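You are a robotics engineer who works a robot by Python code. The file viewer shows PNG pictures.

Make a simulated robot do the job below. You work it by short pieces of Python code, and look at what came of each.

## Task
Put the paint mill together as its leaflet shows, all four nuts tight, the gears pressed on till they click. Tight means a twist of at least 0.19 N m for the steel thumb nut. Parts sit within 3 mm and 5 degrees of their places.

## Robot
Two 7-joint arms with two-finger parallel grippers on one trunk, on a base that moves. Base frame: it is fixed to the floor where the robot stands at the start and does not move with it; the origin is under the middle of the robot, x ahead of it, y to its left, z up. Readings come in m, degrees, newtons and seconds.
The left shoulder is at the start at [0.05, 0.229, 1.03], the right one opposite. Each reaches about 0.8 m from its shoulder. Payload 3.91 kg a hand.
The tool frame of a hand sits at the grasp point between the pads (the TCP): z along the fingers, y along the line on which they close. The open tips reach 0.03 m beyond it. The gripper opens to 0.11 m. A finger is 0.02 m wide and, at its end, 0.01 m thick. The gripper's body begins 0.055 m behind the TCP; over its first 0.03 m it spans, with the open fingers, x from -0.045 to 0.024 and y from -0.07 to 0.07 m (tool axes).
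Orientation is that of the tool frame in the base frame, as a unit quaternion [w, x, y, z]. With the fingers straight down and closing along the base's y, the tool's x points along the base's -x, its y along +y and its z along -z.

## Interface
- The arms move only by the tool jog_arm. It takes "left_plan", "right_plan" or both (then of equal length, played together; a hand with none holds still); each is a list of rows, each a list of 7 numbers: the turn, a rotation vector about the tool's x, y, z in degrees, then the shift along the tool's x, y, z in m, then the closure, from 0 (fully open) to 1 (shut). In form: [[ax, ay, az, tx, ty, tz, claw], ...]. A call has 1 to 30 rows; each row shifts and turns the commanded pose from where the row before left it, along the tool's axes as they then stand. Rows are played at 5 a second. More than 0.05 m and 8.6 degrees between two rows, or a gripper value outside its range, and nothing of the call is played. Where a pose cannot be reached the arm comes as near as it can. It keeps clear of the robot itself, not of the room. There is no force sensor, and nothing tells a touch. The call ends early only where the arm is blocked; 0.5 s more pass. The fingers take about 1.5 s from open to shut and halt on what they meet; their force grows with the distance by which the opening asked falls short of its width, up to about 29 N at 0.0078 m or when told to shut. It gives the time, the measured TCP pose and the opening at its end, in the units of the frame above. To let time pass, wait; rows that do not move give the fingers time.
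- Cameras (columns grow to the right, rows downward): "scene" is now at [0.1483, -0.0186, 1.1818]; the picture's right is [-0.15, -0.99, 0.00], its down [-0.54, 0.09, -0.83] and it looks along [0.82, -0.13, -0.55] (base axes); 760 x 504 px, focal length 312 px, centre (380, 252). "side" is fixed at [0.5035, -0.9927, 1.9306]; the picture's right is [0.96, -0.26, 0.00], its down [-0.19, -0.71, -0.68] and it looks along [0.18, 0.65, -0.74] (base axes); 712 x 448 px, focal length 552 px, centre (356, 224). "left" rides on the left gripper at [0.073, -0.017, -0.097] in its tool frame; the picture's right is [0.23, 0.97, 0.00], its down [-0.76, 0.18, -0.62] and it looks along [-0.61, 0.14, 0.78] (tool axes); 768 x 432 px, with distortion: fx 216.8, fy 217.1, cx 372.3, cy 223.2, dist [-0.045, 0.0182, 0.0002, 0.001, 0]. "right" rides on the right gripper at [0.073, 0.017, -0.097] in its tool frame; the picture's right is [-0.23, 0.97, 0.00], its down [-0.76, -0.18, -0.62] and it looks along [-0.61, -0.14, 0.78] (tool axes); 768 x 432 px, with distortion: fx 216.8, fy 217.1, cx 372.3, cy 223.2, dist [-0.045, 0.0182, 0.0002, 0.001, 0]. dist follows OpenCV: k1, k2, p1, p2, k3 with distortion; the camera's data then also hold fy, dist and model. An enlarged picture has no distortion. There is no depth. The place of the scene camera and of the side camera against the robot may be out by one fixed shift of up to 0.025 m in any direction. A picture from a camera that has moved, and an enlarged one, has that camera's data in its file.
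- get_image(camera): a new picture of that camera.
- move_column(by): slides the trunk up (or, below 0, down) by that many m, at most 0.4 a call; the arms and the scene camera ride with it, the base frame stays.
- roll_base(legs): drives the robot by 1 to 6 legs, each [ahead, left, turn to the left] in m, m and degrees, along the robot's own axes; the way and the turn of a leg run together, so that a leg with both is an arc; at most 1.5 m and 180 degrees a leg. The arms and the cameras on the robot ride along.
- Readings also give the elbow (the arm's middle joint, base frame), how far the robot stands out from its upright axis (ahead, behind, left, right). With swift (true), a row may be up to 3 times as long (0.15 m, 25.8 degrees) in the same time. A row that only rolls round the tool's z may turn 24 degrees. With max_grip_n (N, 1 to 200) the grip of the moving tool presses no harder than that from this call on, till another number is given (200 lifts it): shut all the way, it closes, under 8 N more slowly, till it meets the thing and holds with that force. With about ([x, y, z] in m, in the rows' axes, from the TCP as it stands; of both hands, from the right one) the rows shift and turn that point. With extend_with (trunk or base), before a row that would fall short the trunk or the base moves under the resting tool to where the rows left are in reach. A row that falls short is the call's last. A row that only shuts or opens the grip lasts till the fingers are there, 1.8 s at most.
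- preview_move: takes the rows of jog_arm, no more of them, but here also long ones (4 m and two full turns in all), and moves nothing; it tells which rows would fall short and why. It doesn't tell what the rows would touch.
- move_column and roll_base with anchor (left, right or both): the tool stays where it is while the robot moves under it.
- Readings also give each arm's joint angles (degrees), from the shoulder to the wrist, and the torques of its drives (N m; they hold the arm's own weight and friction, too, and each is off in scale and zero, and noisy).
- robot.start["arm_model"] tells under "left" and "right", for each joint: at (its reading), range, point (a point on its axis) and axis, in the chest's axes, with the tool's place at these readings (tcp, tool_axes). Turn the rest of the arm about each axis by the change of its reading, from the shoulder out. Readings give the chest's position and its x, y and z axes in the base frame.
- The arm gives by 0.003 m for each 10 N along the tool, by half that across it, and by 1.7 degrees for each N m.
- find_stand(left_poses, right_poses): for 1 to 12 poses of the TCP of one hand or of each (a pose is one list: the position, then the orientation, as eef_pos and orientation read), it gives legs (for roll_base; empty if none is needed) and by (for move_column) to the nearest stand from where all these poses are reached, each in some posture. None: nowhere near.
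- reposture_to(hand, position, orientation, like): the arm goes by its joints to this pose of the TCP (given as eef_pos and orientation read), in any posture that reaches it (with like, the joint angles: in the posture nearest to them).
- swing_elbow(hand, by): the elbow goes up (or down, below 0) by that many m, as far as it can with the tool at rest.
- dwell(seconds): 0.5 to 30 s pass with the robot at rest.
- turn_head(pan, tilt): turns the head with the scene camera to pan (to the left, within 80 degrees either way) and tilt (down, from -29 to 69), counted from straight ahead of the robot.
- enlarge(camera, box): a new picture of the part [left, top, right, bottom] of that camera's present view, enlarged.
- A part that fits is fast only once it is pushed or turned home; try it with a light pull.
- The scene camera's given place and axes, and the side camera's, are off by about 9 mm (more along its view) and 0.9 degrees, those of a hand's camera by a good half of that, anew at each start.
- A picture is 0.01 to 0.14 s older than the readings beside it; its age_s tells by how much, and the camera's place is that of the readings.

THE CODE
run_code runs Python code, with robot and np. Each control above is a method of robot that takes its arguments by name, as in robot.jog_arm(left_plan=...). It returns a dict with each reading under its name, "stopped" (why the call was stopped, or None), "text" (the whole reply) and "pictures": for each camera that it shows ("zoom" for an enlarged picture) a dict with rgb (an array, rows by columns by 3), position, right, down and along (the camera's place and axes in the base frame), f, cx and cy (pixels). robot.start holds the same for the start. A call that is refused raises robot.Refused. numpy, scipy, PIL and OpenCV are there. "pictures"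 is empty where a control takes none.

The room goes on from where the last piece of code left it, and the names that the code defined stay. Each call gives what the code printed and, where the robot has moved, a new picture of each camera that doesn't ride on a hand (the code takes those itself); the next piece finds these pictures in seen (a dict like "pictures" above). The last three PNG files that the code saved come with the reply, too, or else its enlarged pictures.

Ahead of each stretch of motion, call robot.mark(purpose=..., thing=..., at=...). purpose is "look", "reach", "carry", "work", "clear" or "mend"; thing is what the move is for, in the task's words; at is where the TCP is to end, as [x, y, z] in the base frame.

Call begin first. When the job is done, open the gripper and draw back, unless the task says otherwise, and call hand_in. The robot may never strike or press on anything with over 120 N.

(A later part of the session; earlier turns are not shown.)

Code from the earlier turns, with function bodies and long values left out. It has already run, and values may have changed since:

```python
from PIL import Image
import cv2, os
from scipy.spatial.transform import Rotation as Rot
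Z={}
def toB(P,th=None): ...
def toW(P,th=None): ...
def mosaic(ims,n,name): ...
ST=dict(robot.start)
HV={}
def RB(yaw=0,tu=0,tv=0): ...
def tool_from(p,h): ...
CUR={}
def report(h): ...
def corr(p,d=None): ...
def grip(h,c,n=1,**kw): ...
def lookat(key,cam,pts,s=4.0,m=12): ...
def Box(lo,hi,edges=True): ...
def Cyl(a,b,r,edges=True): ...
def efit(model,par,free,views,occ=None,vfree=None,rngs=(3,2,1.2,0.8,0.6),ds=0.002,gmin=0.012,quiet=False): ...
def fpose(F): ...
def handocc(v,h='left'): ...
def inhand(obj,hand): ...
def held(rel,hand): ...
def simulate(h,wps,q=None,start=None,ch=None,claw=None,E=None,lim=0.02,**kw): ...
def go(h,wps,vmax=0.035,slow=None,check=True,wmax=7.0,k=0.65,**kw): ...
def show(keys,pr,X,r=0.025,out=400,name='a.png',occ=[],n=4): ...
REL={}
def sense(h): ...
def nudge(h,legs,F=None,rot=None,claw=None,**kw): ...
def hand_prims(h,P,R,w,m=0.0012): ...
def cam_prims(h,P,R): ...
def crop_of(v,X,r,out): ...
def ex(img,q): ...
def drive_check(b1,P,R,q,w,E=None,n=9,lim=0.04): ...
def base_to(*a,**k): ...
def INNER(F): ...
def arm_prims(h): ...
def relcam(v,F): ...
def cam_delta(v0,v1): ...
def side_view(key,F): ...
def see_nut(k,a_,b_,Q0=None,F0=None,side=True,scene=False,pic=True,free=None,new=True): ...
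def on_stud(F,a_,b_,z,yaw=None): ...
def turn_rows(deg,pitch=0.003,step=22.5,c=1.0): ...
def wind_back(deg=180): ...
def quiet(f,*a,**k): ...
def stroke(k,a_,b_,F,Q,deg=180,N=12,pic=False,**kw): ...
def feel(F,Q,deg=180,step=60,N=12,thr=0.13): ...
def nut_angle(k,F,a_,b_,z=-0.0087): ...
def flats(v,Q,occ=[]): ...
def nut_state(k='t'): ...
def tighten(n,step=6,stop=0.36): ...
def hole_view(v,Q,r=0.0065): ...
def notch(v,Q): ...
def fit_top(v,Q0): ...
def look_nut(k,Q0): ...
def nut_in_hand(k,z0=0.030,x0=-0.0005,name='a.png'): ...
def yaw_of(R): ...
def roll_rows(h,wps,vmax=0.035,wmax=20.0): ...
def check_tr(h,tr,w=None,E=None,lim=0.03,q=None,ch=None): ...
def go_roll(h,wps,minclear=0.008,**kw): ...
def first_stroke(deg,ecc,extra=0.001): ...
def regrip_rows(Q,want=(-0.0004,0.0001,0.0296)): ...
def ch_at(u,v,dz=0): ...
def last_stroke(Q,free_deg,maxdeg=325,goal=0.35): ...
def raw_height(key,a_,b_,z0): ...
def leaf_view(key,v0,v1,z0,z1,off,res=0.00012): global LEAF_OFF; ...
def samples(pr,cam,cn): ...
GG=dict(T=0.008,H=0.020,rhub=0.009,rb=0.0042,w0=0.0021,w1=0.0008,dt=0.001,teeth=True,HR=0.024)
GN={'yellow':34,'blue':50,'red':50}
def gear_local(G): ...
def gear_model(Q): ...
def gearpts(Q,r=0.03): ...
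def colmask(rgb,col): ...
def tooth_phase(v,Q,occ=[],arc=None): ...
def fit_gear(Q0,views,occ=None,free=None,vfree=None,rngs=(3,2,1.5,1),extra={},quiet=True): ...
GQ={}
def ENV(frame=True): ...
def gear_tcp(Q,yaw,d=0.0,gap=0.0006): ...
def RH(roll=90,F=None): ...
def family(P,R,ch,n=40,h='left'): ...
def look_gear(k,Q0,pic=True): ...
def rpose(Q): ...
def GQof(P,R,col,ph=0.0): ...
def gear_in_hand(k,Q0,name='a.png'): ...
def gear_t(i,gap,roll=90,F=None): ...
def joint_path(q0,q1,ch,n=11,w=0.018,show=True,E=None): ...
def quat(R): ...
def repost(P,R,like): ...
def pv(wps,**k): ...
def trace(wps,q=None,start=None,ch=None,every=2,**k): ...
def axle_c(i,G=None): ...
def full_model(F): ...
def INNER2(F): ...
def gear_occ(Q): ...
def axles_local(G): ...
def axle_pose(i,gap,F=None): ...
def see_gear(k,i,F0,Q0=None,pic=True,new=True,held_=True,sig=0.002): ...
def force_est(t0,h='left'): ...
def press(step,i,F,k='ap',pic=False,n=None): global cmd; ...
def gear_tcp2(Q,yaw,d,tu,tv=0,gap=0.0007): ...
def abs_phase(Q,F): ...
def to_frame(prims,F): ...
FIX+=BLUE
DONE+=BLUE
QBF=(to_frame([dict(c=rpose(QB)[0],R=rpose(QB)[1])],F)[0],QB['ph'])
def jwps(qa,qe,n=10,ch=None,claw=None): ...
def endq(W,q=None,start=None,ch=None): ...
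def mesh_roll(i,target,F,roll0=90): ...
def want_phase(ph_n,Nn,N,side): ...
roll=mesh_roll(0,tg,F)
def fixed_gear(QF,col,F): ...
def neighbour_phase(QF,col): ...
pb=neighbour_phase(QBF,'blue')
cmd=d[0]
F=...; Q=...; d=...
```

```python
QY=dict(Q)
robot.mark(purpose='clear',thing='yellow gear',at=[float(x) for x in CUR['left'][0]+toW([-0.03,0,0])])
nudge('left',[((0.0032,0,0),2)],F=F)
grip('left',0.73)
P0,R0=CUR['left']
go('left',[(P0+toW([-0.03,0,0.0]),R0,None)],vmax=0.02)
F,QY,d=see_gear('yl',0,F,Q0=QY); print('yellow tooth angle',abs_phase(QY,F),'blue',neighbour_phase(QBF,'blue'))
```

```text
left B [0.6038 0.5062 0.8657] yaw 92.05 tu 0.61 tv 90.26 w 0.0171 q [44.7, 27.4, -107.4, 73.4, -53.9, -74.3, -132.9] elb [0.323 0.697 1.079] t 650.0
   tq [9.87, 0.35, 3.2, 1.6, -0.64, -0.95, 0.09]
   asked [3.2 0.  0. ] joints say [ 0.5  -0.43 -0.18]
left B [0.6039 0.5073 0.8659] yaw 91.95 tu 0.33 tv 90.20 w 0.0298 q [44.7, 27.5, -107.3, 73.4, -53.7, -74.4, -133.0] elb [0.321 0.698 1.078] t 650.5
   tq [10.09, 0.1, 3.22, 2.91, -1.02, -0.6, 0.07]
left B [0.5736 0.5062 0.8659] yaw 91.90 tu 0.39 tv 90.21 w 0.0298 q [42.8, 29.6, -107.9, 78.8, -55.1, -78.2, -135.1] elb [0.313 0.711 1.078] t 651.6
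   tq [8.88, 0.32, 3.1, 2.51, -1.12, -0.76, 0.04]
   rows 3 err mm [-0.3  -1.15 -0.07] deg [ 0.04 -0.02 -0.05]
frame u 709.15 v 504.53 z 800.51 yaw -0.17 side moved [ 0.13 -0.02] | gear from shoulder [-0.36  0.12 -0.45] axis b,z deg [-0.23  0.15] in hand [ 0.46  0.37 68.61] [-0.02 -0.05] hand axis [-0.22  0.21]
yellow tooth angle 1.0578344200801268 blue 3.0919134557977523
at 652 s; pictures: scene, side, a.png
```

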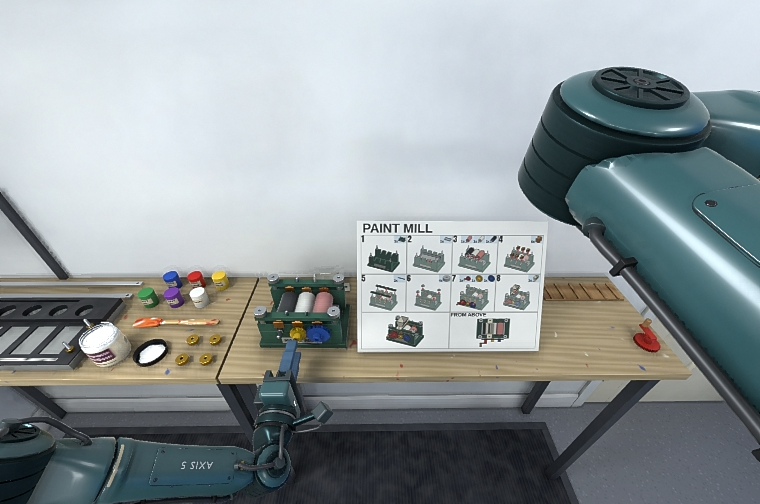

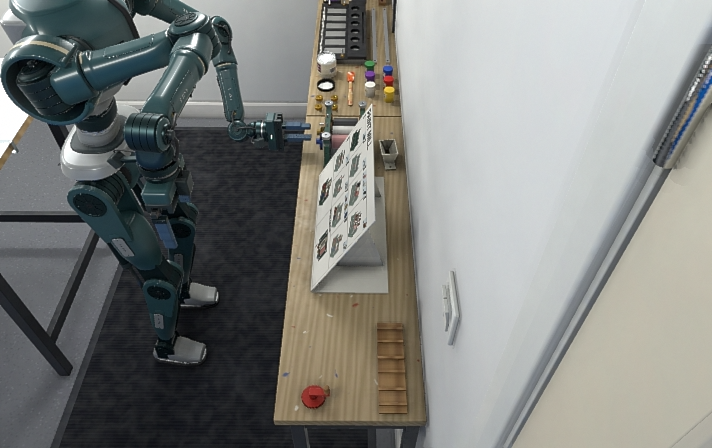

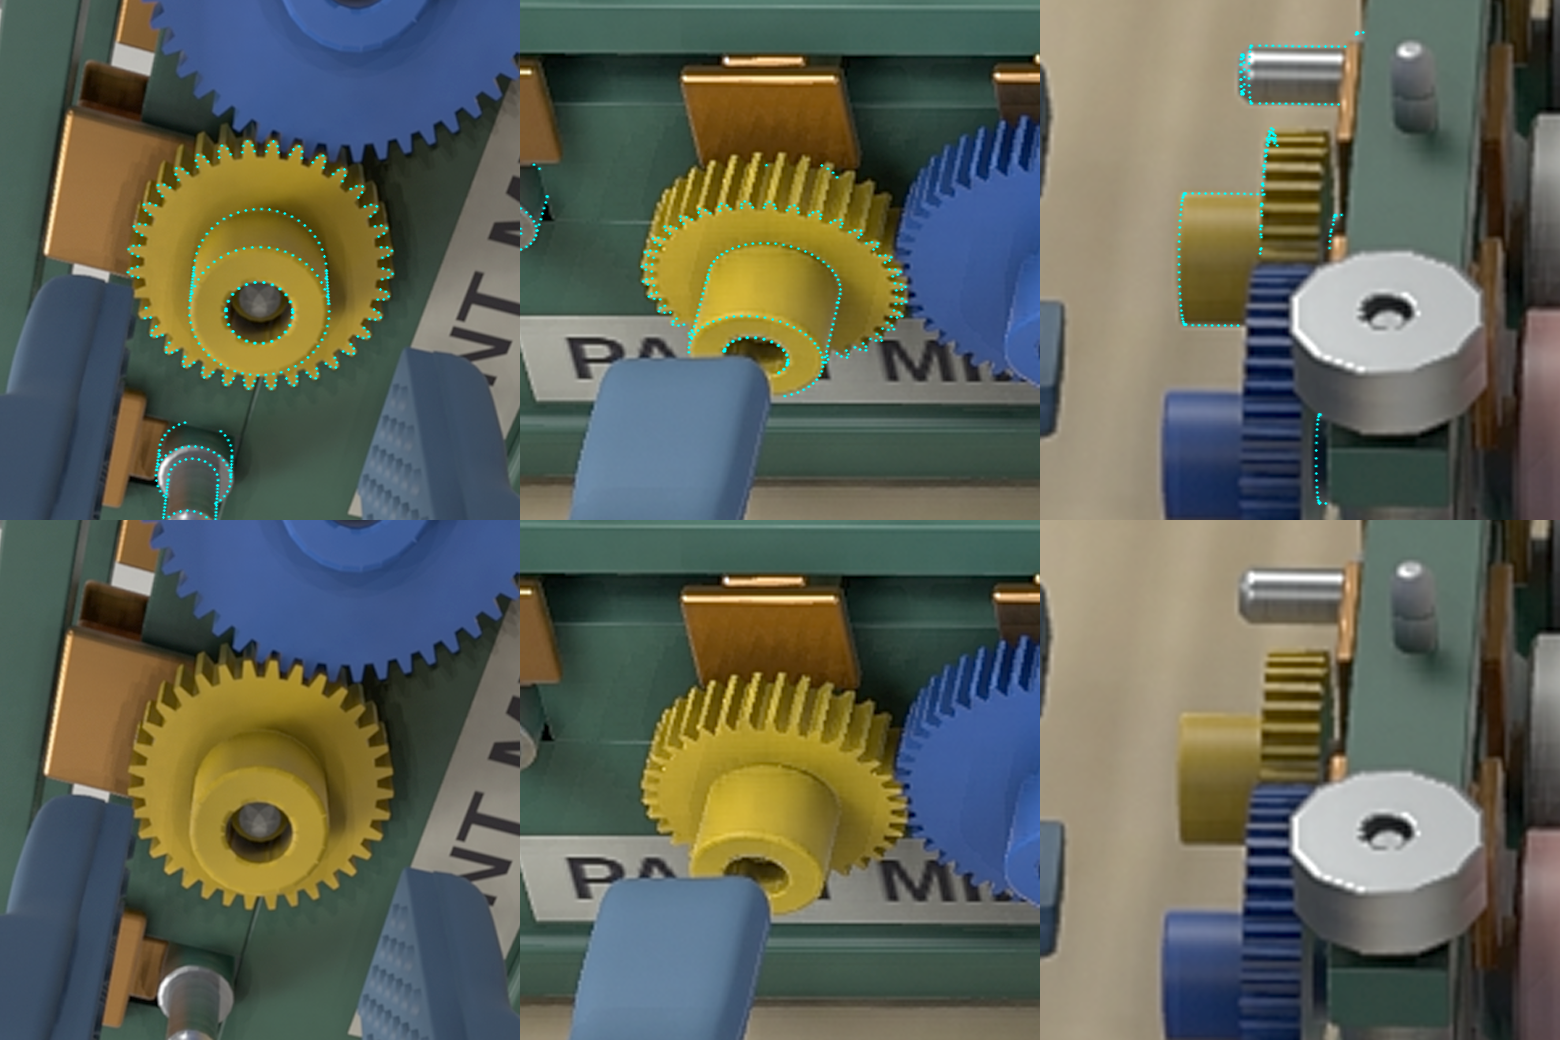

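```python
YEL=to_frame(gear_occ(QY),F); FIX+=YEL; DONE+=YEL; PHY=abs_phase(QY,F); QYF=(to_frame([dict(c=rpose(QY)[0],R=rpose(QY)[1])],F)[0],QY['ph'])
P0,R0=CUR['left']; Qr=GQ['red']
for e_ in [(toW([0.50,0.46,0.97]),RB(0)),(toW([0.52,0.49,0.97]),RB(0))]:
  for mid in [(0.55,0.49,(90,50,31)),(0.55,0.48,(90,50,36))]:
    W=[(P0+toW([-0.018,0,0.004]),R0,None),(toW([mid[0],mid[1],0.93]),RB(*mid[2]),None),(*e_,None)]
    q1,mj,em,n=endq(W); print(toB(e_[0]),mid,q1.round(0),round(mj),em,n); trace(W,every=50)
  b=(0.17,-0.315-(toB(e_[0])[1]-0.348)); print(b); Pd,ch=drive_check(b,*e_,q1,0.03,lim=0.06)
  P,R=gear_tcp(Qr,-2.8)
  simulate('left',[(P+[0,0,0.06],R,None),(P,R,None)],q=q1,start=(Pd,e_[1]),ch=ch,claw=0.72,lim=0.04)
```

```text
[0.5  0.46 0.97] (0.55, 0.49, (90, 50, 31)) [ 104.   23. -132.  103.  -83.   52. -107.] 13 1.7005082529497617e-05 22
   0 [  42.   31. -108.   83.  -56.  -80. -137.] 0.0 [0.556 0.506 0.87 ] [ 1.   -0.01  0.  ]
   21 [ 104.   23. -132.  103.  -83.   52. -107.] 0.0 [0.5  0.46 0.97] [ 0.  0. -1.]
{'fing-frame': 35}
[0.5  0.46 0.97] (0.55, 0.48, (90, 50, 36)) [  95.   29. -120.  103.  -92.   62. -107.] 15 1.949130101314145e-05 22
   0 [  42.   31. -108.   83.  -56.  -81. -137.] 0.0 [0.556 0.506 0.87 ] [ 1.   -0.01  0.  ]
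   21 [  95.   29. -120.  103.  -92.   62. -107.] 0.0 [0.5  0.46 0.97] [-0.  0. -1.]
{'fing-frame': 35}
(0.17, np.float64(-0.427))
drive ends [ 0.5977 -0.3146  0.97  ] {}
sim rows 6 q [  77.   18. -121.   71.  -91.   53. -125.] elb [ 0.514 -0.122  1.207] ikerr 0.0 limit margin 26 {'fing-table': 8}
[0.52 0.49 0.97] (0.55, 0.49, (90, 50, 31)) [ 104.   28. -132.  100.  -83.   53. -114.] 13 1.695471836593576e-05 22
   0 [  42.   31. -108.   83.  -56.  -80. -137.] 0.0 [0.556 0.506 0.87 ] [ 1.   -0.01  0.  ]
   21 [ 104.   28. -132.  100.  -83.   53. -114.] 0.0 [0.52 0.49 0.97] [ 0.  0. -1.]
{'fing-frame': 35}
[0.52 0.49 0.97] (0.55, 0.48, (90, 50, 36)) [  95.   33. -120.  100.  -91.   63. -113.] 15 1.7353216161197782e-05 22
   0 [  42.   31. -108.   83.  -56.  -81. -137.] 0.0 [0.556 0.506 0.87 ] [ 1.   -0.01  0.  ]
   21 [  95.   33. -120.  100.  -91.   63. -113.] 0.0 [0.52 0.49 0.97] [-0.  0. -1.]
{'fing-frame': 35}
(0.17, np.float64(-0.45699999999999996))
drive ends [ 0.6177 -0.3146  0.97  ] {}
sim rows 6 q [  77.   22. -121.   73.  -92.   52. -127.] elb [ 0.508 -0.13   1.21 ] ikerr 0.0 limit margin 26 {'fing-table': 8}
at 652 s; pictures: none, as the robot has not moved
```

```python
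e_=(toW([0.50,0.46,0.97]),RB(-2.8))
W=[(P0+toW([-0.018,0,0.004]),R0,None),(toW([0.55,0.48,0.93]),RB(90,50,35),None),(*e_,0.70)]
P,R=gear_tcp(Qr,-2.8,gap=0.0007)
robot.mark(purpose='reach',thing='red crank gear',at=[float(x) for x in P])
r=go('left',W,wmax=8.2)
if r and not r.get('stopped'):
    drive_check((0.17,-0.427),*CUR['left'],ST['left_joint angles'],0.033,lim=0.06)
    base_to(0.17,-0.427); sense('left'); report('left')
    simulate('left',[(P+[0,0,0.05],R,None),(P,R,None)],lim=0.04)
    go('left',[(P+[0,0,0.05],R,None)])
    Qr=look_gear('r1',Qr); print(Qr)
```

```text
left B [0.5013 0.459  0.9705] yaw -2.89 tu 0.29 tv -0.00 w 0.0329 q [96.7, 28.4, -121.9, 102.7, -90.2, 60.4, -109.8] elb [0.408 0.707 1.307] t 656.7
   tq [12.24, -1.13, 4.68, -0.4, 0.01, 0.11, 0.0]
   rows 22 err mm [ 1.3  -1.01  0.54] deg [-0.28  0.08 -0.09]
drive ends [ 0.5989 -0.3156  0.9705] {}
base [ 0.1733 -0.4425] -15.5 t 664.1
left B [ 0.5974 -0.3241  0.9696] yaw -2.37 tu 0.35 tv -0.12 w 0.0329 q [96.7, 28.5, -121.9, 102.8, -90.2, 60.4, -109.8] elb [ 0.502 -0.079  1.307] t 664.1
   tq [12.38, -0.71, 5.2, 0.07, 0.14, 0.03, 0.01]
sim rows 6 q [  78.   18. -123.   72.  -90.   51. -126.] elb [ 0.512 -0.13   1.213] ikerr 0.0 limit margin 24 {'fing-table': 8}
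left B [ 0.6589 -0.3154  0.8896] yaw -2.84 tu -0.14 tv 0.08 w 0.0329 q [84.7, 21.9, -121.8, 79.7, -89.2, 56.0, -123.8] elb [ 0.513 -0.113  1.248] t 665.3
   tq [14.52, -0.86, 4.34, -0.03, -0.07, -0.04, 0.01]
   rows 4 err mm [ 0.67 -1.06  3.21] deg [ 0.11 -0.11 -0.04]
phases [(np.float64(-0.21), np.float64(0.63), 42)]
u 658.27±0.23  v -314.87±0.07  z 794.33±0.56  yaw -39.75±3.42  ph 2.79±4.84 | n [659] med mm 0.142
in hand [ 0.73  0.27 95.28]
{'col': 'red', 'u': 0.6582723071184988, 'v': -0.3148719251098887, 'z': 0.7943296911664873, 'yaw': -0.039747133595290314, 'HR': 0.024902277017808998, 'teeth': True, 'ph': 0.0027864812828020937}
at 665 s; pictures: scene, side, a.png
```

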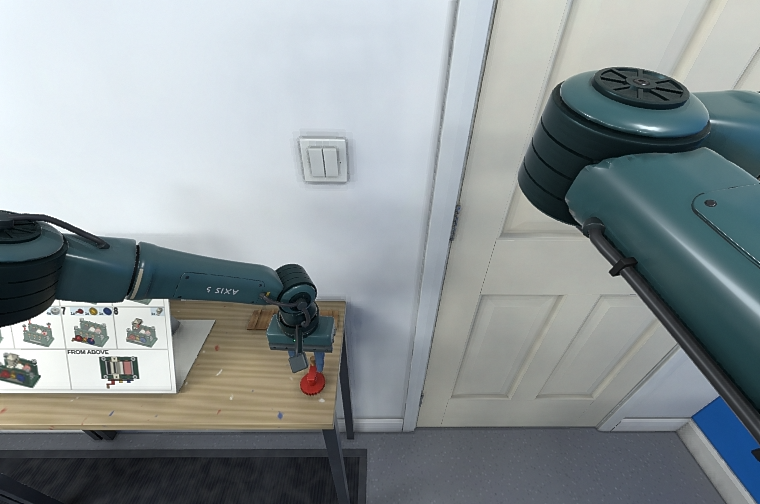

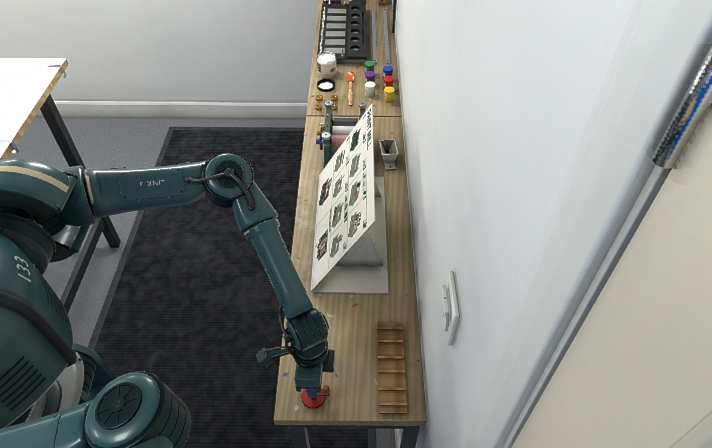

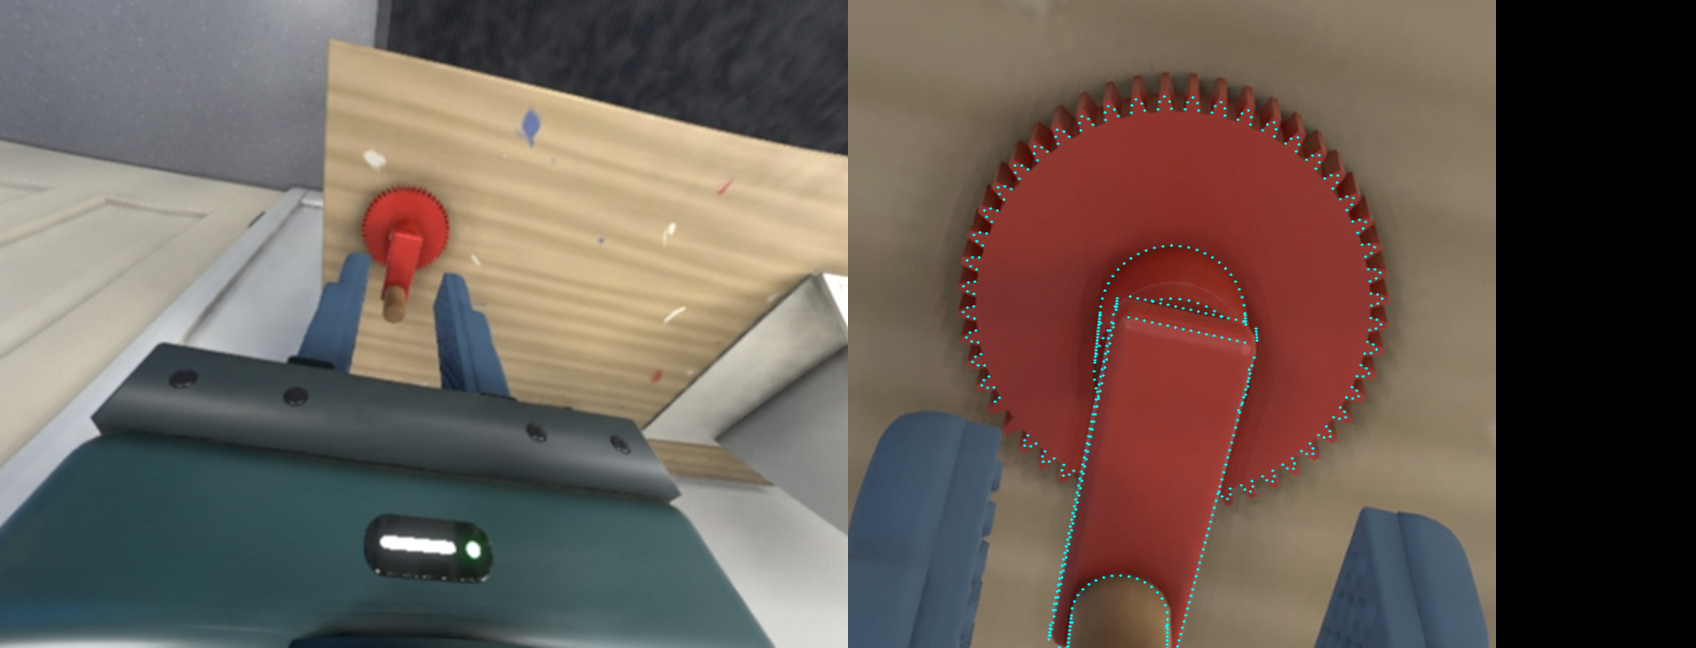

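```python
def gear_local(G):
    N=GN[G['col']]; rp=N*0.0005; T=G['T']; H=G['HR'] if G['col']=='red' else G['H']
    Rz=Rot.from_euler('z',G.get('ph',0)).as_matrix()
    pr=[dict(t='c',c=np.array([0,0,T/2]),h=np.array([rp-0.00125,rp-0.00125,T/2]),R=Rz,e=bool(G['teeth']),teeth=N,rt=rp+G['dt'],w0=G['w0'],w1=G['w1']),Cyl([0,0,T],[0,0,H],G['rhub'])]
    if G['col']=='red':
        e=G.get('crank',True); at=G.get('at',0.006)
        pr+=[dict(Box([-G.get('a0',0.008),-G.get('aw',0.008),H],[G.get('al',0.036),G.get('aw',0.008),H+at]),e=e),dict(Cyl([G.get('hr',0.03),0,H+at],[G.get('hr',0.03),0,G.get('hh',0.051)],G.get('rr',0.006)),e=e)]
    else: pr.append(Cyl([0,0,H-0.00005],[0,0,H+0.00005],G['rb']))
    return pr
lookat('Sr1','scene',gearpts(Qr,0.04),6,m=4); lookat('Dr1','side',gearpts(Qr,0.04),6,m=2); lookat('Hr1b','left',gearpts(Qr,0.045),5,m=4)
v=corr(HV['Hr1b']); oc=handocc(v)
Q1=dict(Qr,z=0.798,u=0.657,crank=False,HR=0.02)
Q1,V=fit_gear(Q1,[v],[oc],dict(u=.004,v=.004,z=.003),rngs=(3,2,1.5,1),quiet=False)
print('in hand',(inhand(rpose(Q1),CUR['left'])[0]*1000).round(2))
ims=[Image.fromarray(crop_of(vv,rpose(Q1)[0]+toW([0.008,0,0.02]),0.045,640)['rgb']) for vv in (v,corr(HV['Sr1']),corr(HV['Dr1']))]
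show([v],gear_model(dict(Q1,crank=True)),rpose(Q1)[0]+toW([0.008,0,0.02]),r=0.045,out=640,name='t.png',occ=oc); ims.append(Image.open('t.png').copy()); os.remove('t.png'); mosaic(ims,2,'a.png')
```

```text
phases [(np.float64(0.29), np.float64(0.71), 42)]
u 656.37±0.30  v -315.12±0.08  z 799.60±0.78  ph 3.55±2.68 | n [296] med mm 0.036
in hand [ 2.61 -0.06 90.01]
at 665 s; pictures: a.png
```

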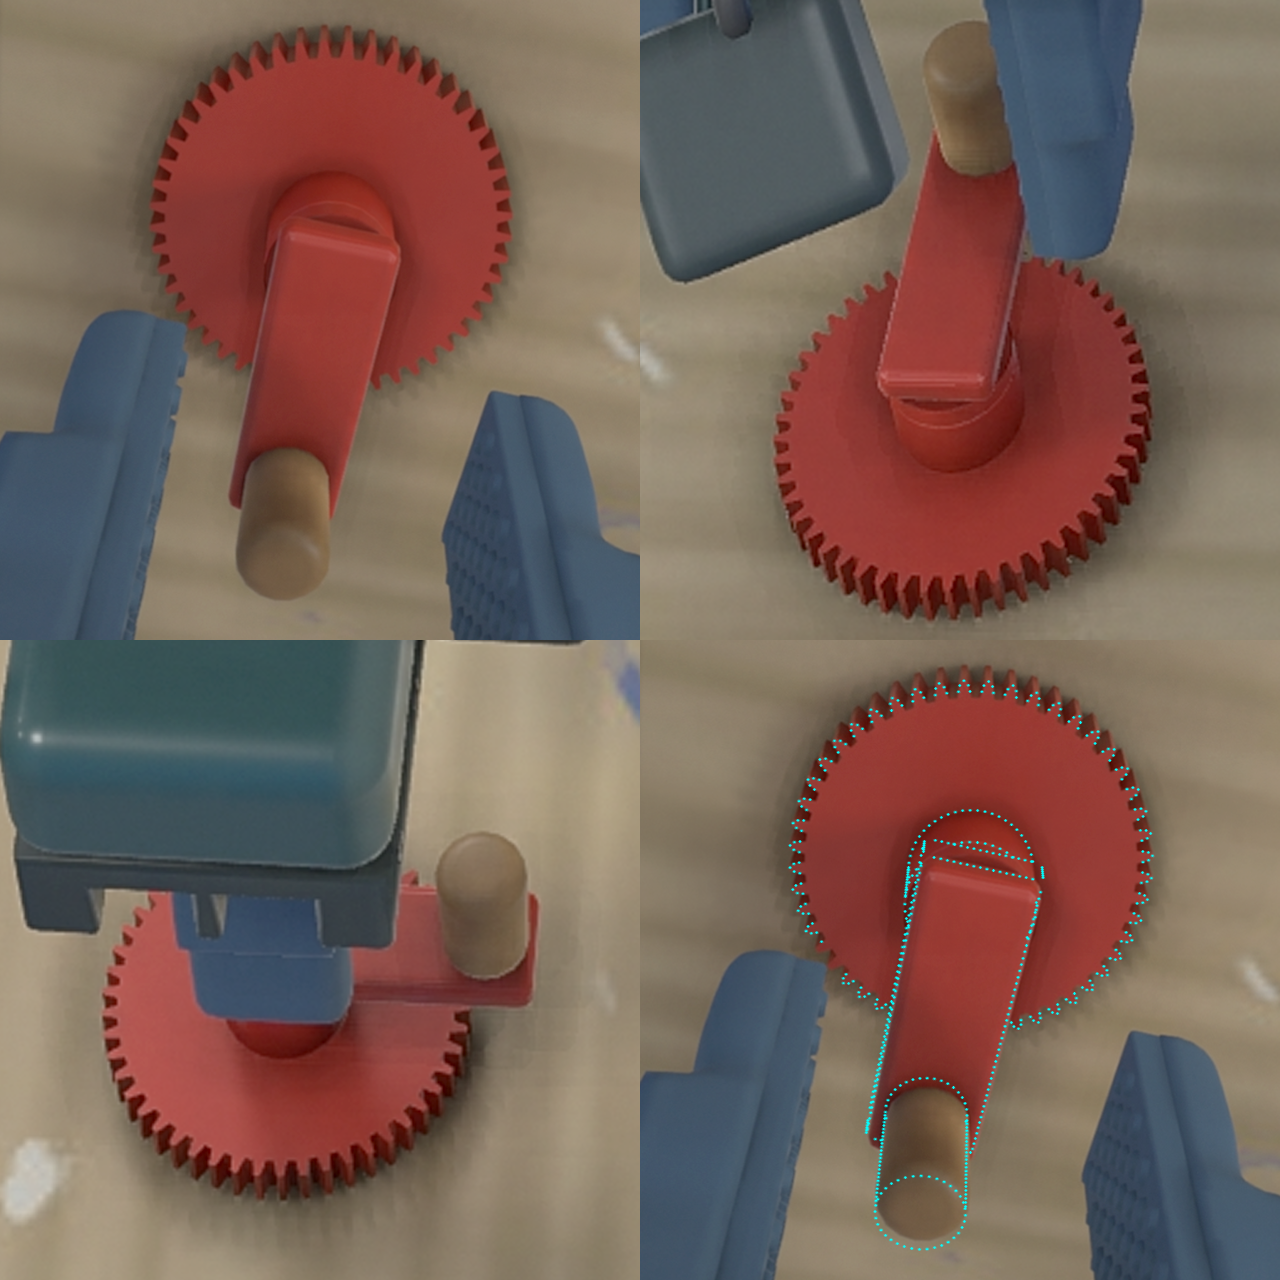

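```python
Q2=dict(Q1,crank=True,a0=0.007,aw=0.0076,al=0.036,at=0.006,hr=0.03,hh=0.05,rr=0.006,HA=0)
hh_=hand_prims('left',*CUR['left'],0.033,0.002)+cam_prims('left',*CUR['left'])
ph_abs=Q2['ph']+Q2['yaw']
Q2,V=efit(gear_model,Q2,dict(u=.0003,v=.0003,z=.0005,yaw=.02,ph=.02,a0=.002,aw=.001,al=.002,at=.001,hr=.002,hh=.003,rr=.0005),[v,corr(HV['Sr1']),corr(HV['Dr1'])],[oc,hh_,hh_],{1:(0.002,0.004),2:(0.002,0.004)},rngs=(3,2,1.5,1,0.7,0.5,0.4),ds=0.0007,quiet=False)
show(V,gear_model(Q2),rpose(Q2)[0]+toW([0.008,0,0.02]),r=0.045,out=600,name='a.png',occ=hh_)
print(Q2, (inhand(rpose(Q2),CUR['left'])[0]*1000).round(2))
```

```text
u 656.37±0.15  v -315.14±0.06  z 799.58±0.35  yaw -24.62±2.55  ph -11.03±3.23  a0 6.03±0.14  aw 7.98±0.06  al 38.24±0.22  at 5.57±0.27  hr 31.90±0.17  hh 46.12±0.34  rr 6.20±0.06 | n [699, 532, 367] med mm 0.103
  view 1 [ 0.02  0.02 -0.05] [-0.93  0.02  0.03]
  view 2 [-0.02 -0.    0.01] [ 0.06 -0.6  -0.42]
{'col': 'red', 'u': 0.6563725195702436, 'v': -0.31514296929113006, 'z': 0.7995814071944106, 'yaw': -0.02462108501504748, 'HR': 0.02, 'teeth': True, 'ph': -0.011030078409413087, 'crank': True, 'a0': 0.0060279257428104485, 'aw': 0.007979030941563098, 'al': 0.03824027898658152, 'at': 0.005566176348342784, 'hr': 0.03189831304478871, 'hh': 0.046121260851606546, 'rr': 0.006204975153925332, 'HA': 0} [ 2.61 -0.08 90.03]
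at 665 s; pictures: a.png
```

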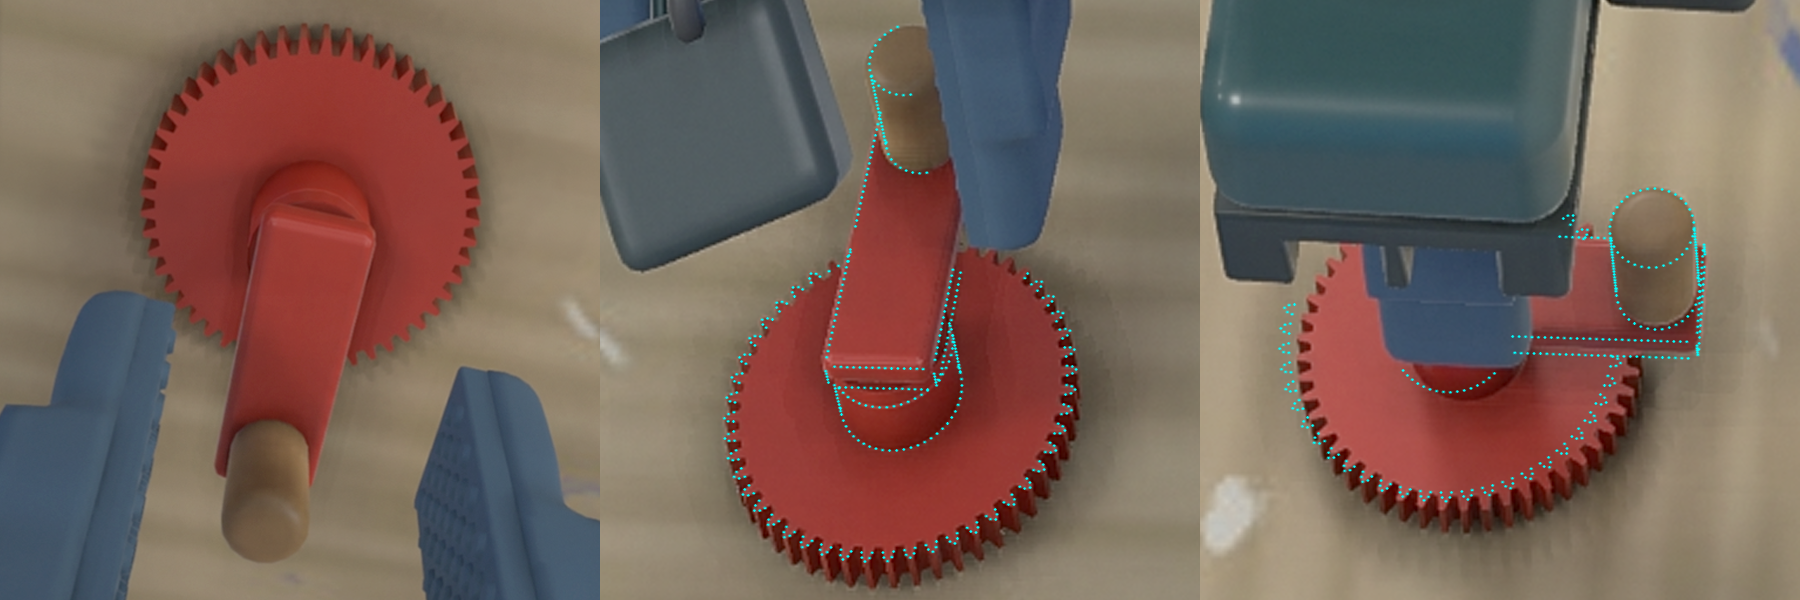

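```python
_gl=gear_local
def gear_local(G):
    pr=_gl(G)
    if G['col']=='red':
        e=G.get('crank',True); az=G.get('az',0.02); at=G.get('at',0.006)
        pr[2:]=[dict(Box([-G.get('a0',0.008),-G.get('aw',0.008),az],[G.get('al',0.036),G.get('aw',0.008),az+at]),e=e),dict(Cyl([G.get('hr',0.03),0,az+at],[G.get('hr',0.03),0,G.get('hh',0.051)],G.get('rr',0.006)),e=e)]
    return pr
Q2=dict(Q1,crank=False,a0=0.006,aw=0.008,al=0.036,at=0.006,az=0.021,hr=0.03,hh=0.049,rr=0.006)
sd0=corr(HV['Dr1']); X=rpose(Q2)[0]; sd0=dict(sd0,position=sd0['position']-toW([0.0025,0,0]))
V2=efit(gear_model,dict(Q2,teeth=True),{},[corr(HV['Sr1']),sd0],[hh_,hh_],{0:(0.002,0.004),1:(0.002,0.004)},rngs=(1.5,1,0.7,0.5,0.4),ds=0.0007,quiet=False)[1]
Q2,V=efit(gear_model,dict(Q2,crank=True),dict(yaw=.02,ph=.02,a0=.002,aw=.001,al=.002,at=.001,az=.002,hr=.002,hh=.003,rr=.0005),[v]+V2,[oc,hh_,hh_],rngs=(2,1.5,1,0.7,0.5,0.4),ds=0.0007,quiet=False)
show(V,gear_model(Q2),rpose(Q2)[0]+toW([0.008,0,0.02]),r=0.045,out=600,name='a.png',occ=hand_prims('left',*CUR['left'],0.033,0.0005))
```

```text
| n [309, 161] med mm 0.095
  view 0 [ 0.01  0.02 -0.03] [-1.43 -0.22  1.03]
  view 1 [-0.   -0.01  0.01] [-0.07  0.48 -0.62]
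yaw -36.33±2.10  ph 0.35±2.70  a0 7.87±0.15  aw 7.67±0.06  al 35.85±0.13  at 5.05±0.32  az 24.93±0.31  hr 29.40±0.09  hh 49.42±0.28  rr 6.14±0.06 | n [688, 532, 434] med mm 0.097
at 665 s; pictures: a.png
```

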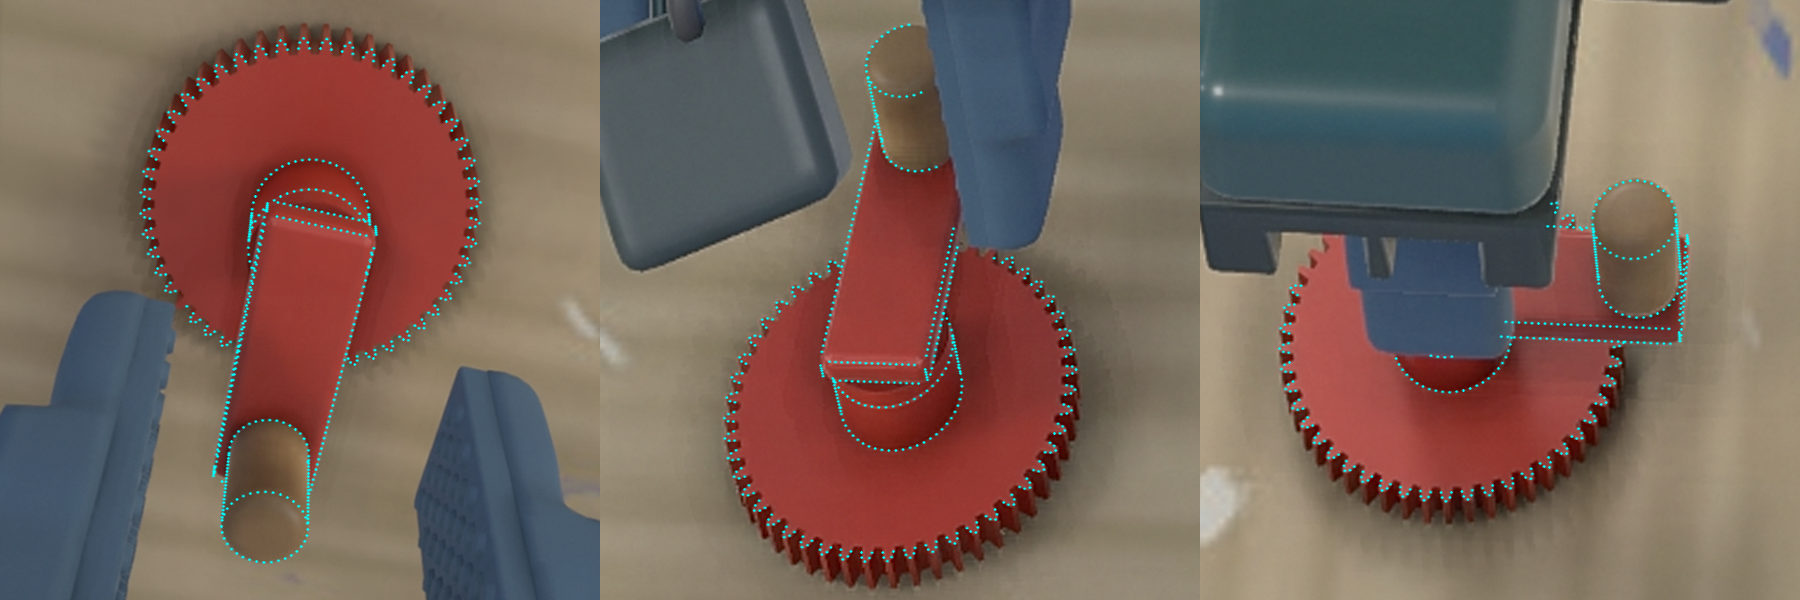

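```python
GG.update({k:Q2[k] for k in ('a0','aw','al','at','az','hr','hh','rr')},HR=0.02,crank=True)
Qr={k:Q2[k] for k in ('col','u','v','z','yaw','ph','teeth')}; Qr['z']=0.7993; Qr['u']+=0.0001
P,R=gear_tcp(Qr,np.degrees(Qr['yaw']),gap=0.0006)
go('left',[(P+[0,0,0.024],R,None,0.015),(P,R,None,0.008)])
Qr=look_gear('r2',Qr); print(Qr)
```

```text
left B [ 0.6553 -0.3154  0.84  ] yaw -2.10 tu 0.10 tv 0.13 w 0.0329 q [78.3, 19.3, -122.5, 73.1, -91.1, 52.0, -124.7] elb [ 0.513 -0.128  1.214] t 667.0
   tq [13.27, -0.35, 3.91, -0.08, -0.02, 0.05, 0.07]
   rows 6 err mm [-0.75 -0.27  2.1 ] deg [-0.13 -0.1  -0.01]
phases [(np.float64(-0.42), np.float64(0.69), 24)]
u 655.36±0.28  v -315.50±0.08  z 799.97±0.49  yaw -37.51±3.61  ph -0.69±5.57 | n [532] med mm 0.072
in hand [ 0.05 -0.06 40.03]
{'col': 'red', 'u': 0.6553569587955473, 'v': -0.3155037476262039, 'z': 0.7999736952570339, 'yaw': -0.03750853310001609, 'ph': -0.0006937679611395539, 'teeth': True}
at 667 s; pictures: scene, side, a.png
```

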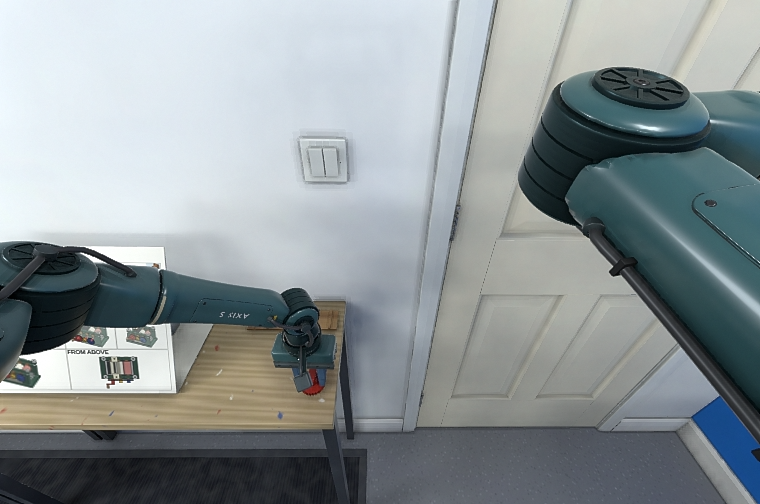

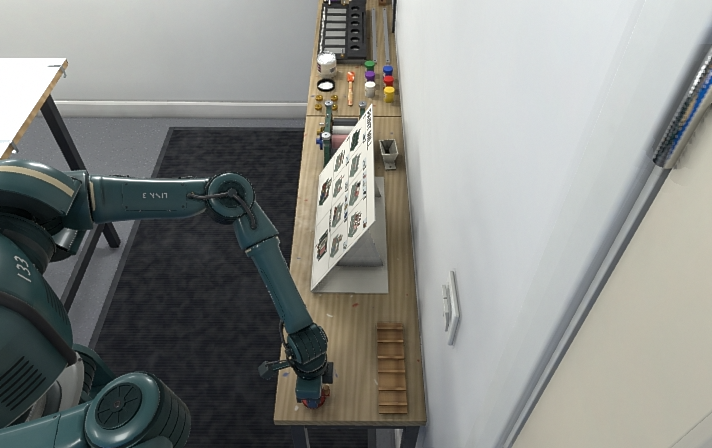

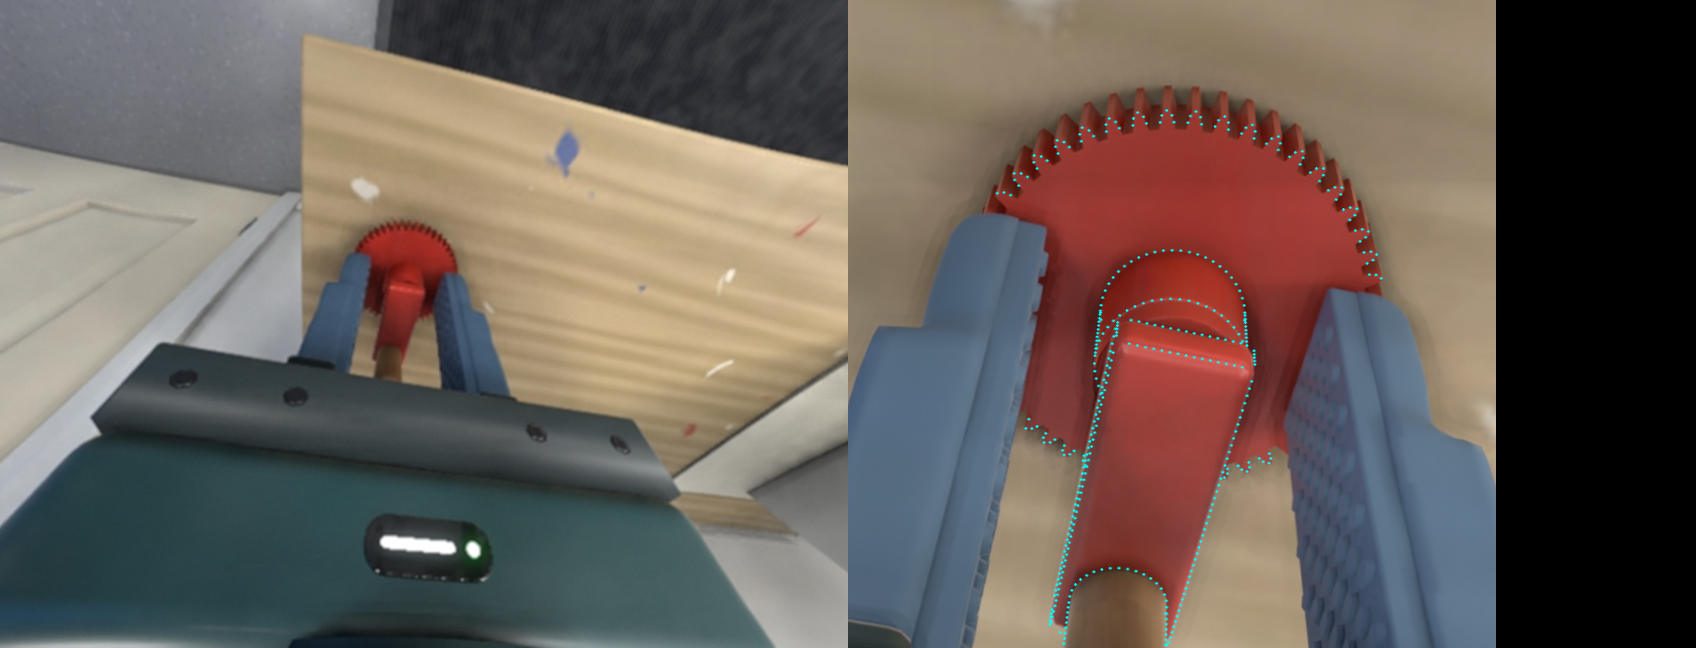

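```python
grip('left',1.0,max_grip_n=200)
rel,Qh=gear_in_hand('r3',Qr)
REL['left']=rel; GH=dict(col='red',ph=Qh['ph'])
tg=want_phase(PHY,34,50,-1); roll=mesh_roll(1,tg,F); print(tg,roll)
Pq,Rq=held(REL['left'],gear_t(1,0,roll,F)); print('crank dir',fpose(F)[1].T@Rq[:,0])
P1,R1=CUR['left']
W1=[(P1+toW([0,0,0.02]),R1,None,0.015),(toW([0.61,-0.32,0.97]),RB(15),None)]
q1=simulate('left',W1,lim=0.04)
bb=(0.073,0.388); Pd,ch=drive_check(bb,W1[-1][0],W1[-1][1],q1,0.018,lim=0.06)
for mid in [(0.55,0.53,(90,50,31)),(0.55,0.52,(90,50,40)),(0.53,0.53,(90,50,35))]:
    W2=[(toW([mid[0],mid[1],0.93]),RB(*mid[2]),None),(*gear_t(1,0.036,roll,F),None)]
    print(mid,endq(W2,q1,(Pd,W1[-1][1]),ch)); trace(W2,q1,(Pd,W1[-1][1]),ch,every=50)
```

```text
left B [ 0.6553 -0.3149  0.84  ] yaw -2.05 tu 0.08 tv 0.18 w 0.0171 q [78.3, 19.4, -122.5, 73.1, -91.1, 52.0, -124.7] elb [ 0.513 -0.128  1.214] t 667.7
   tq [13.61, -1.13, 3.84, -0.03, 0.05, 0.0, 0.07]
phases [(np.float64(-0.17), np.float64(0.66), 26)]
u 655.40±0.32  v -314.85±0.18  z 800.00±0.52  ex 5.60±7.73  ey -1.90±7.79  ez -1.75±5.78  ph 3.00±6.78 | n [377] med mm 0.067
gear in hand mm [ 0.02  0.08 40.05] axis [-0.07 -0.4 ]
2.880672594345514 87.14471432053196
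crank dir [-0.      0.9986  0.0533]
sim rows 6 q [  96.   29. -121.  100.  -90.   62.  -95.] elb [ 0.5   -0.079  1.302] ikerr 0.0 limit margin 25 {'fing-table': 18}
drive ends [0.5097 0.5107 0.97  ] {}
(0.55, 0.53, (90, 50, 31)) (array([  54.4173,   23.051 , -128.4425,   78.3789,  -41.24  ,  -87.8957,
       -131.7071]), np.float64(20.16446979331664), np.float64(1.687289263785363e-05), 21)
   0 [  95.   31. -120.  100.  -89.   59.  -95.] 0.0 [0.512 0.512 0.969] [-0.01 -0.06 -1.  ]
   20 [  54.   23. -128.   78.  -41.  -88. -132.] 0.0 [0.567 0.546 0.866] [ 1.   -0.    0.01]
{'fing-frame': 31, 'fing-table': 44}
(0.55, 0.52, (90, 50, 40)) (array([  47.4188,   27.0537, -116.0142,   78.3789,  -50.0457,  -82.3627,
       -137.1308]), np.float64(17.20410958143212), np.float64(1.420641379640264e-05), 20)
   0 [  95.   31. -120.  100.  -89.   59.  -95.] 0.0 [0.512 0.511 0.969] [ 0.   -0.06 -1.  ]
   19 [  47.   27. -116.   78.  -50.  -82. -137.] 0.0 [0.567 0.546 0.866] [ 1.   -0.    0.01]
{'fing-frame': 31, 'fing-table': 44}
(0.53, 0.53, (90, 50, 35)) (array([  50.8978,   25.3205, -122.0475,   78.379 ,  -45.9112,  -85.0995,
       -134.6504]), np.float64(20.578443336718053), np.float64(1.6330340284698153e-05), 20)
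   0 [  95.   31. -120.  100.  -89.   59.  -94.] 0.0 [0.51  0.512 0.969] [-0.   -0.06 -1.  ]
   19 [  51.   25. -122.   78.  -46.  -85. -135.] 0.0 [0.567 0.546 0.866] [ 1.   -0.    0.01]
{'fing-frame': 31, 'fing-table': 44}
at 668 s; pictures: scene, side, a.png
```

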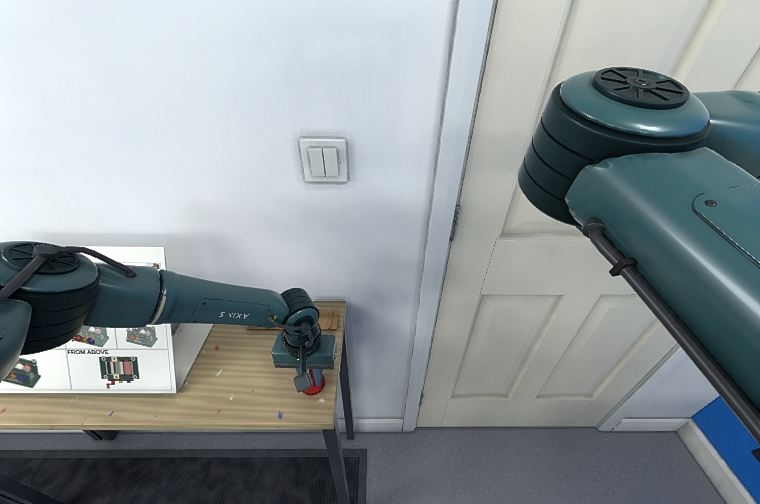

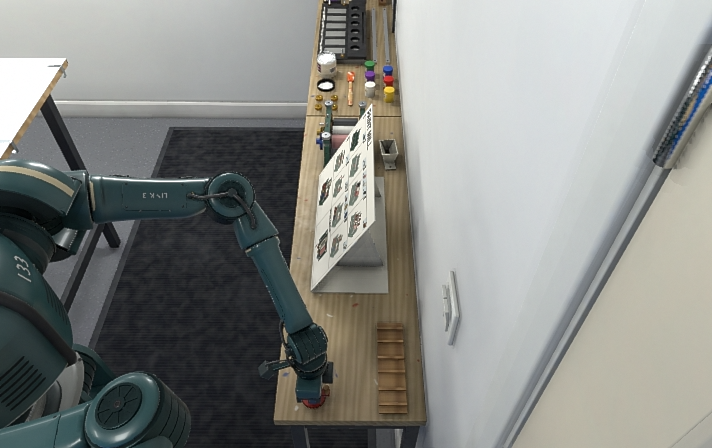

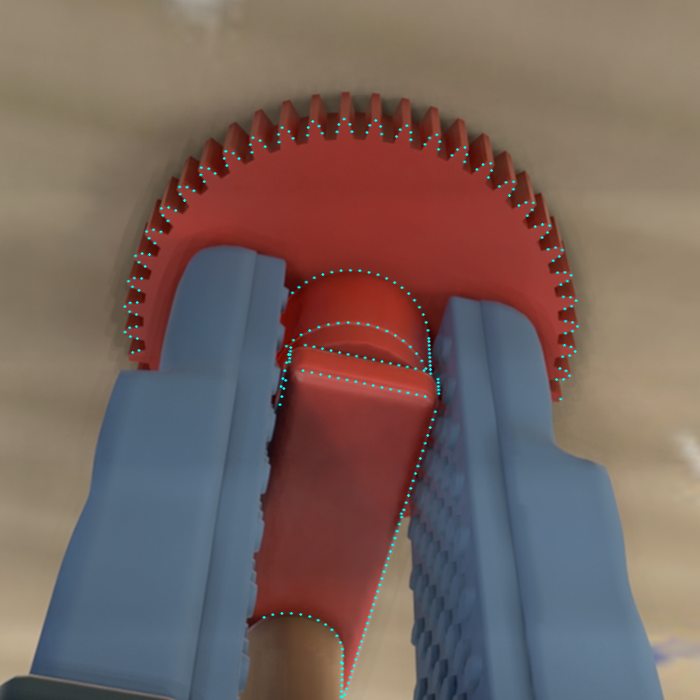

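```python
robot.mark(purpose='carry',thing='red crank gear',at=[float(x) for x in gear_t(1,0.0,roll,F)[0]])
r=go('left',W1)
if r and not r.get('stopped'):
    base_to(*bb); sense('left'); report('left')
    W2=[(toW([0.55,0.52,0.93]),RB(90,50,40),None),(*gear_t(1,0.036,roll,F),None)]
    q2,mj,em,n=endq(W2); print(q2,mj,em,n); trace(W2,every=50)
    if em<1e-3 and mj<25:
        r=go('left',W2,wmax=8.2)
        if r:
            F,Q,d=see_gear('ra',1,F); print('tooth angle',abs_phase(Q,F),'want',tg,'yellow',neighbour_phase(QYF,'yellow'))
```

```text
left B [ 0.609  -0.3193  0.9708] yaw 15.16 tu 0.24 tv -0.29 w 0.0171 q [96.6, 28.8, -121.5, 100.4, -88.7, 61.1, -95.3] elb [ 0.501 -0.08   1.303] t 669.4
   tq [12.46, -1.01, 5.18, -0.04, 0.25, 0.14, -0.01]
   rows 6 err mm [-1.    0.7   0.79] deg [-0.16  0.35  0.16]
base [0.07   0.3964] -15.4 t 677.2
left B [0.5078 0.5172 0.9692] yaw 15.04 tu 0.27 tv -0.23 w 0.0171 q [96.6, 28.7, -121.5, 100.4, -88.8, 61.0, -95.3] elb [0.399 0.761 1.304] t 677.2
   tq [12.6, -1.08, 4.94, 0.13, 0.06, 0.08, 0.09]
[  50.1328   25.3716 -119.9791   78.8541  -46.7499  -84.5143 -136.3567] 20.650599509894136 1.3865462722972843e-05 20
   0 [  96.   31. -121.  100.  -88.   58.  -95.] 0.0 [0.511 0.517 0.968] [-0.   -0.06 -1.  ]
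   19 [  50.   25. -120.   79.  -47.  -85. -136.] 0.0 [0.567 0.546 0.866] [ 1.   -0.    0.01]
{'fing-frame': 31, 'fing-table': 44}
left B [0.5673 0.5488 0.8674] yaw 86.91 tu -0.02 tv 90.36 w 0.0171 q [46.9, 27.0, -114.4, 79.1, -50.3, -82.0, -139.0] elb [0.325 0.749 1.08 ] t 682.2
   tq [10.22, 0.04, 3.61, 2.72, -1.05, -0.67, 0.04]
   rows 20 err mm [0.11 2.32 1.61] deg [ 0.24 -0.02  0.14]
frame u 709.55 v 505.86 z 800.87 yaw -0.15 side moved [0.06 0.  ] | gear from shoulder [-36.35   0.94   1.34] axis b,z deg [0.81 0.09] in hand [ 0.21 -0.05 39.98] [ 0.63 -0.3 ] hand axis [0.17 0.36]
tooth angle 3.149906275284617 want 2.880672594345514 yellow 1.002652718751646
at 682 s; pictures: scene, side, a.png
```

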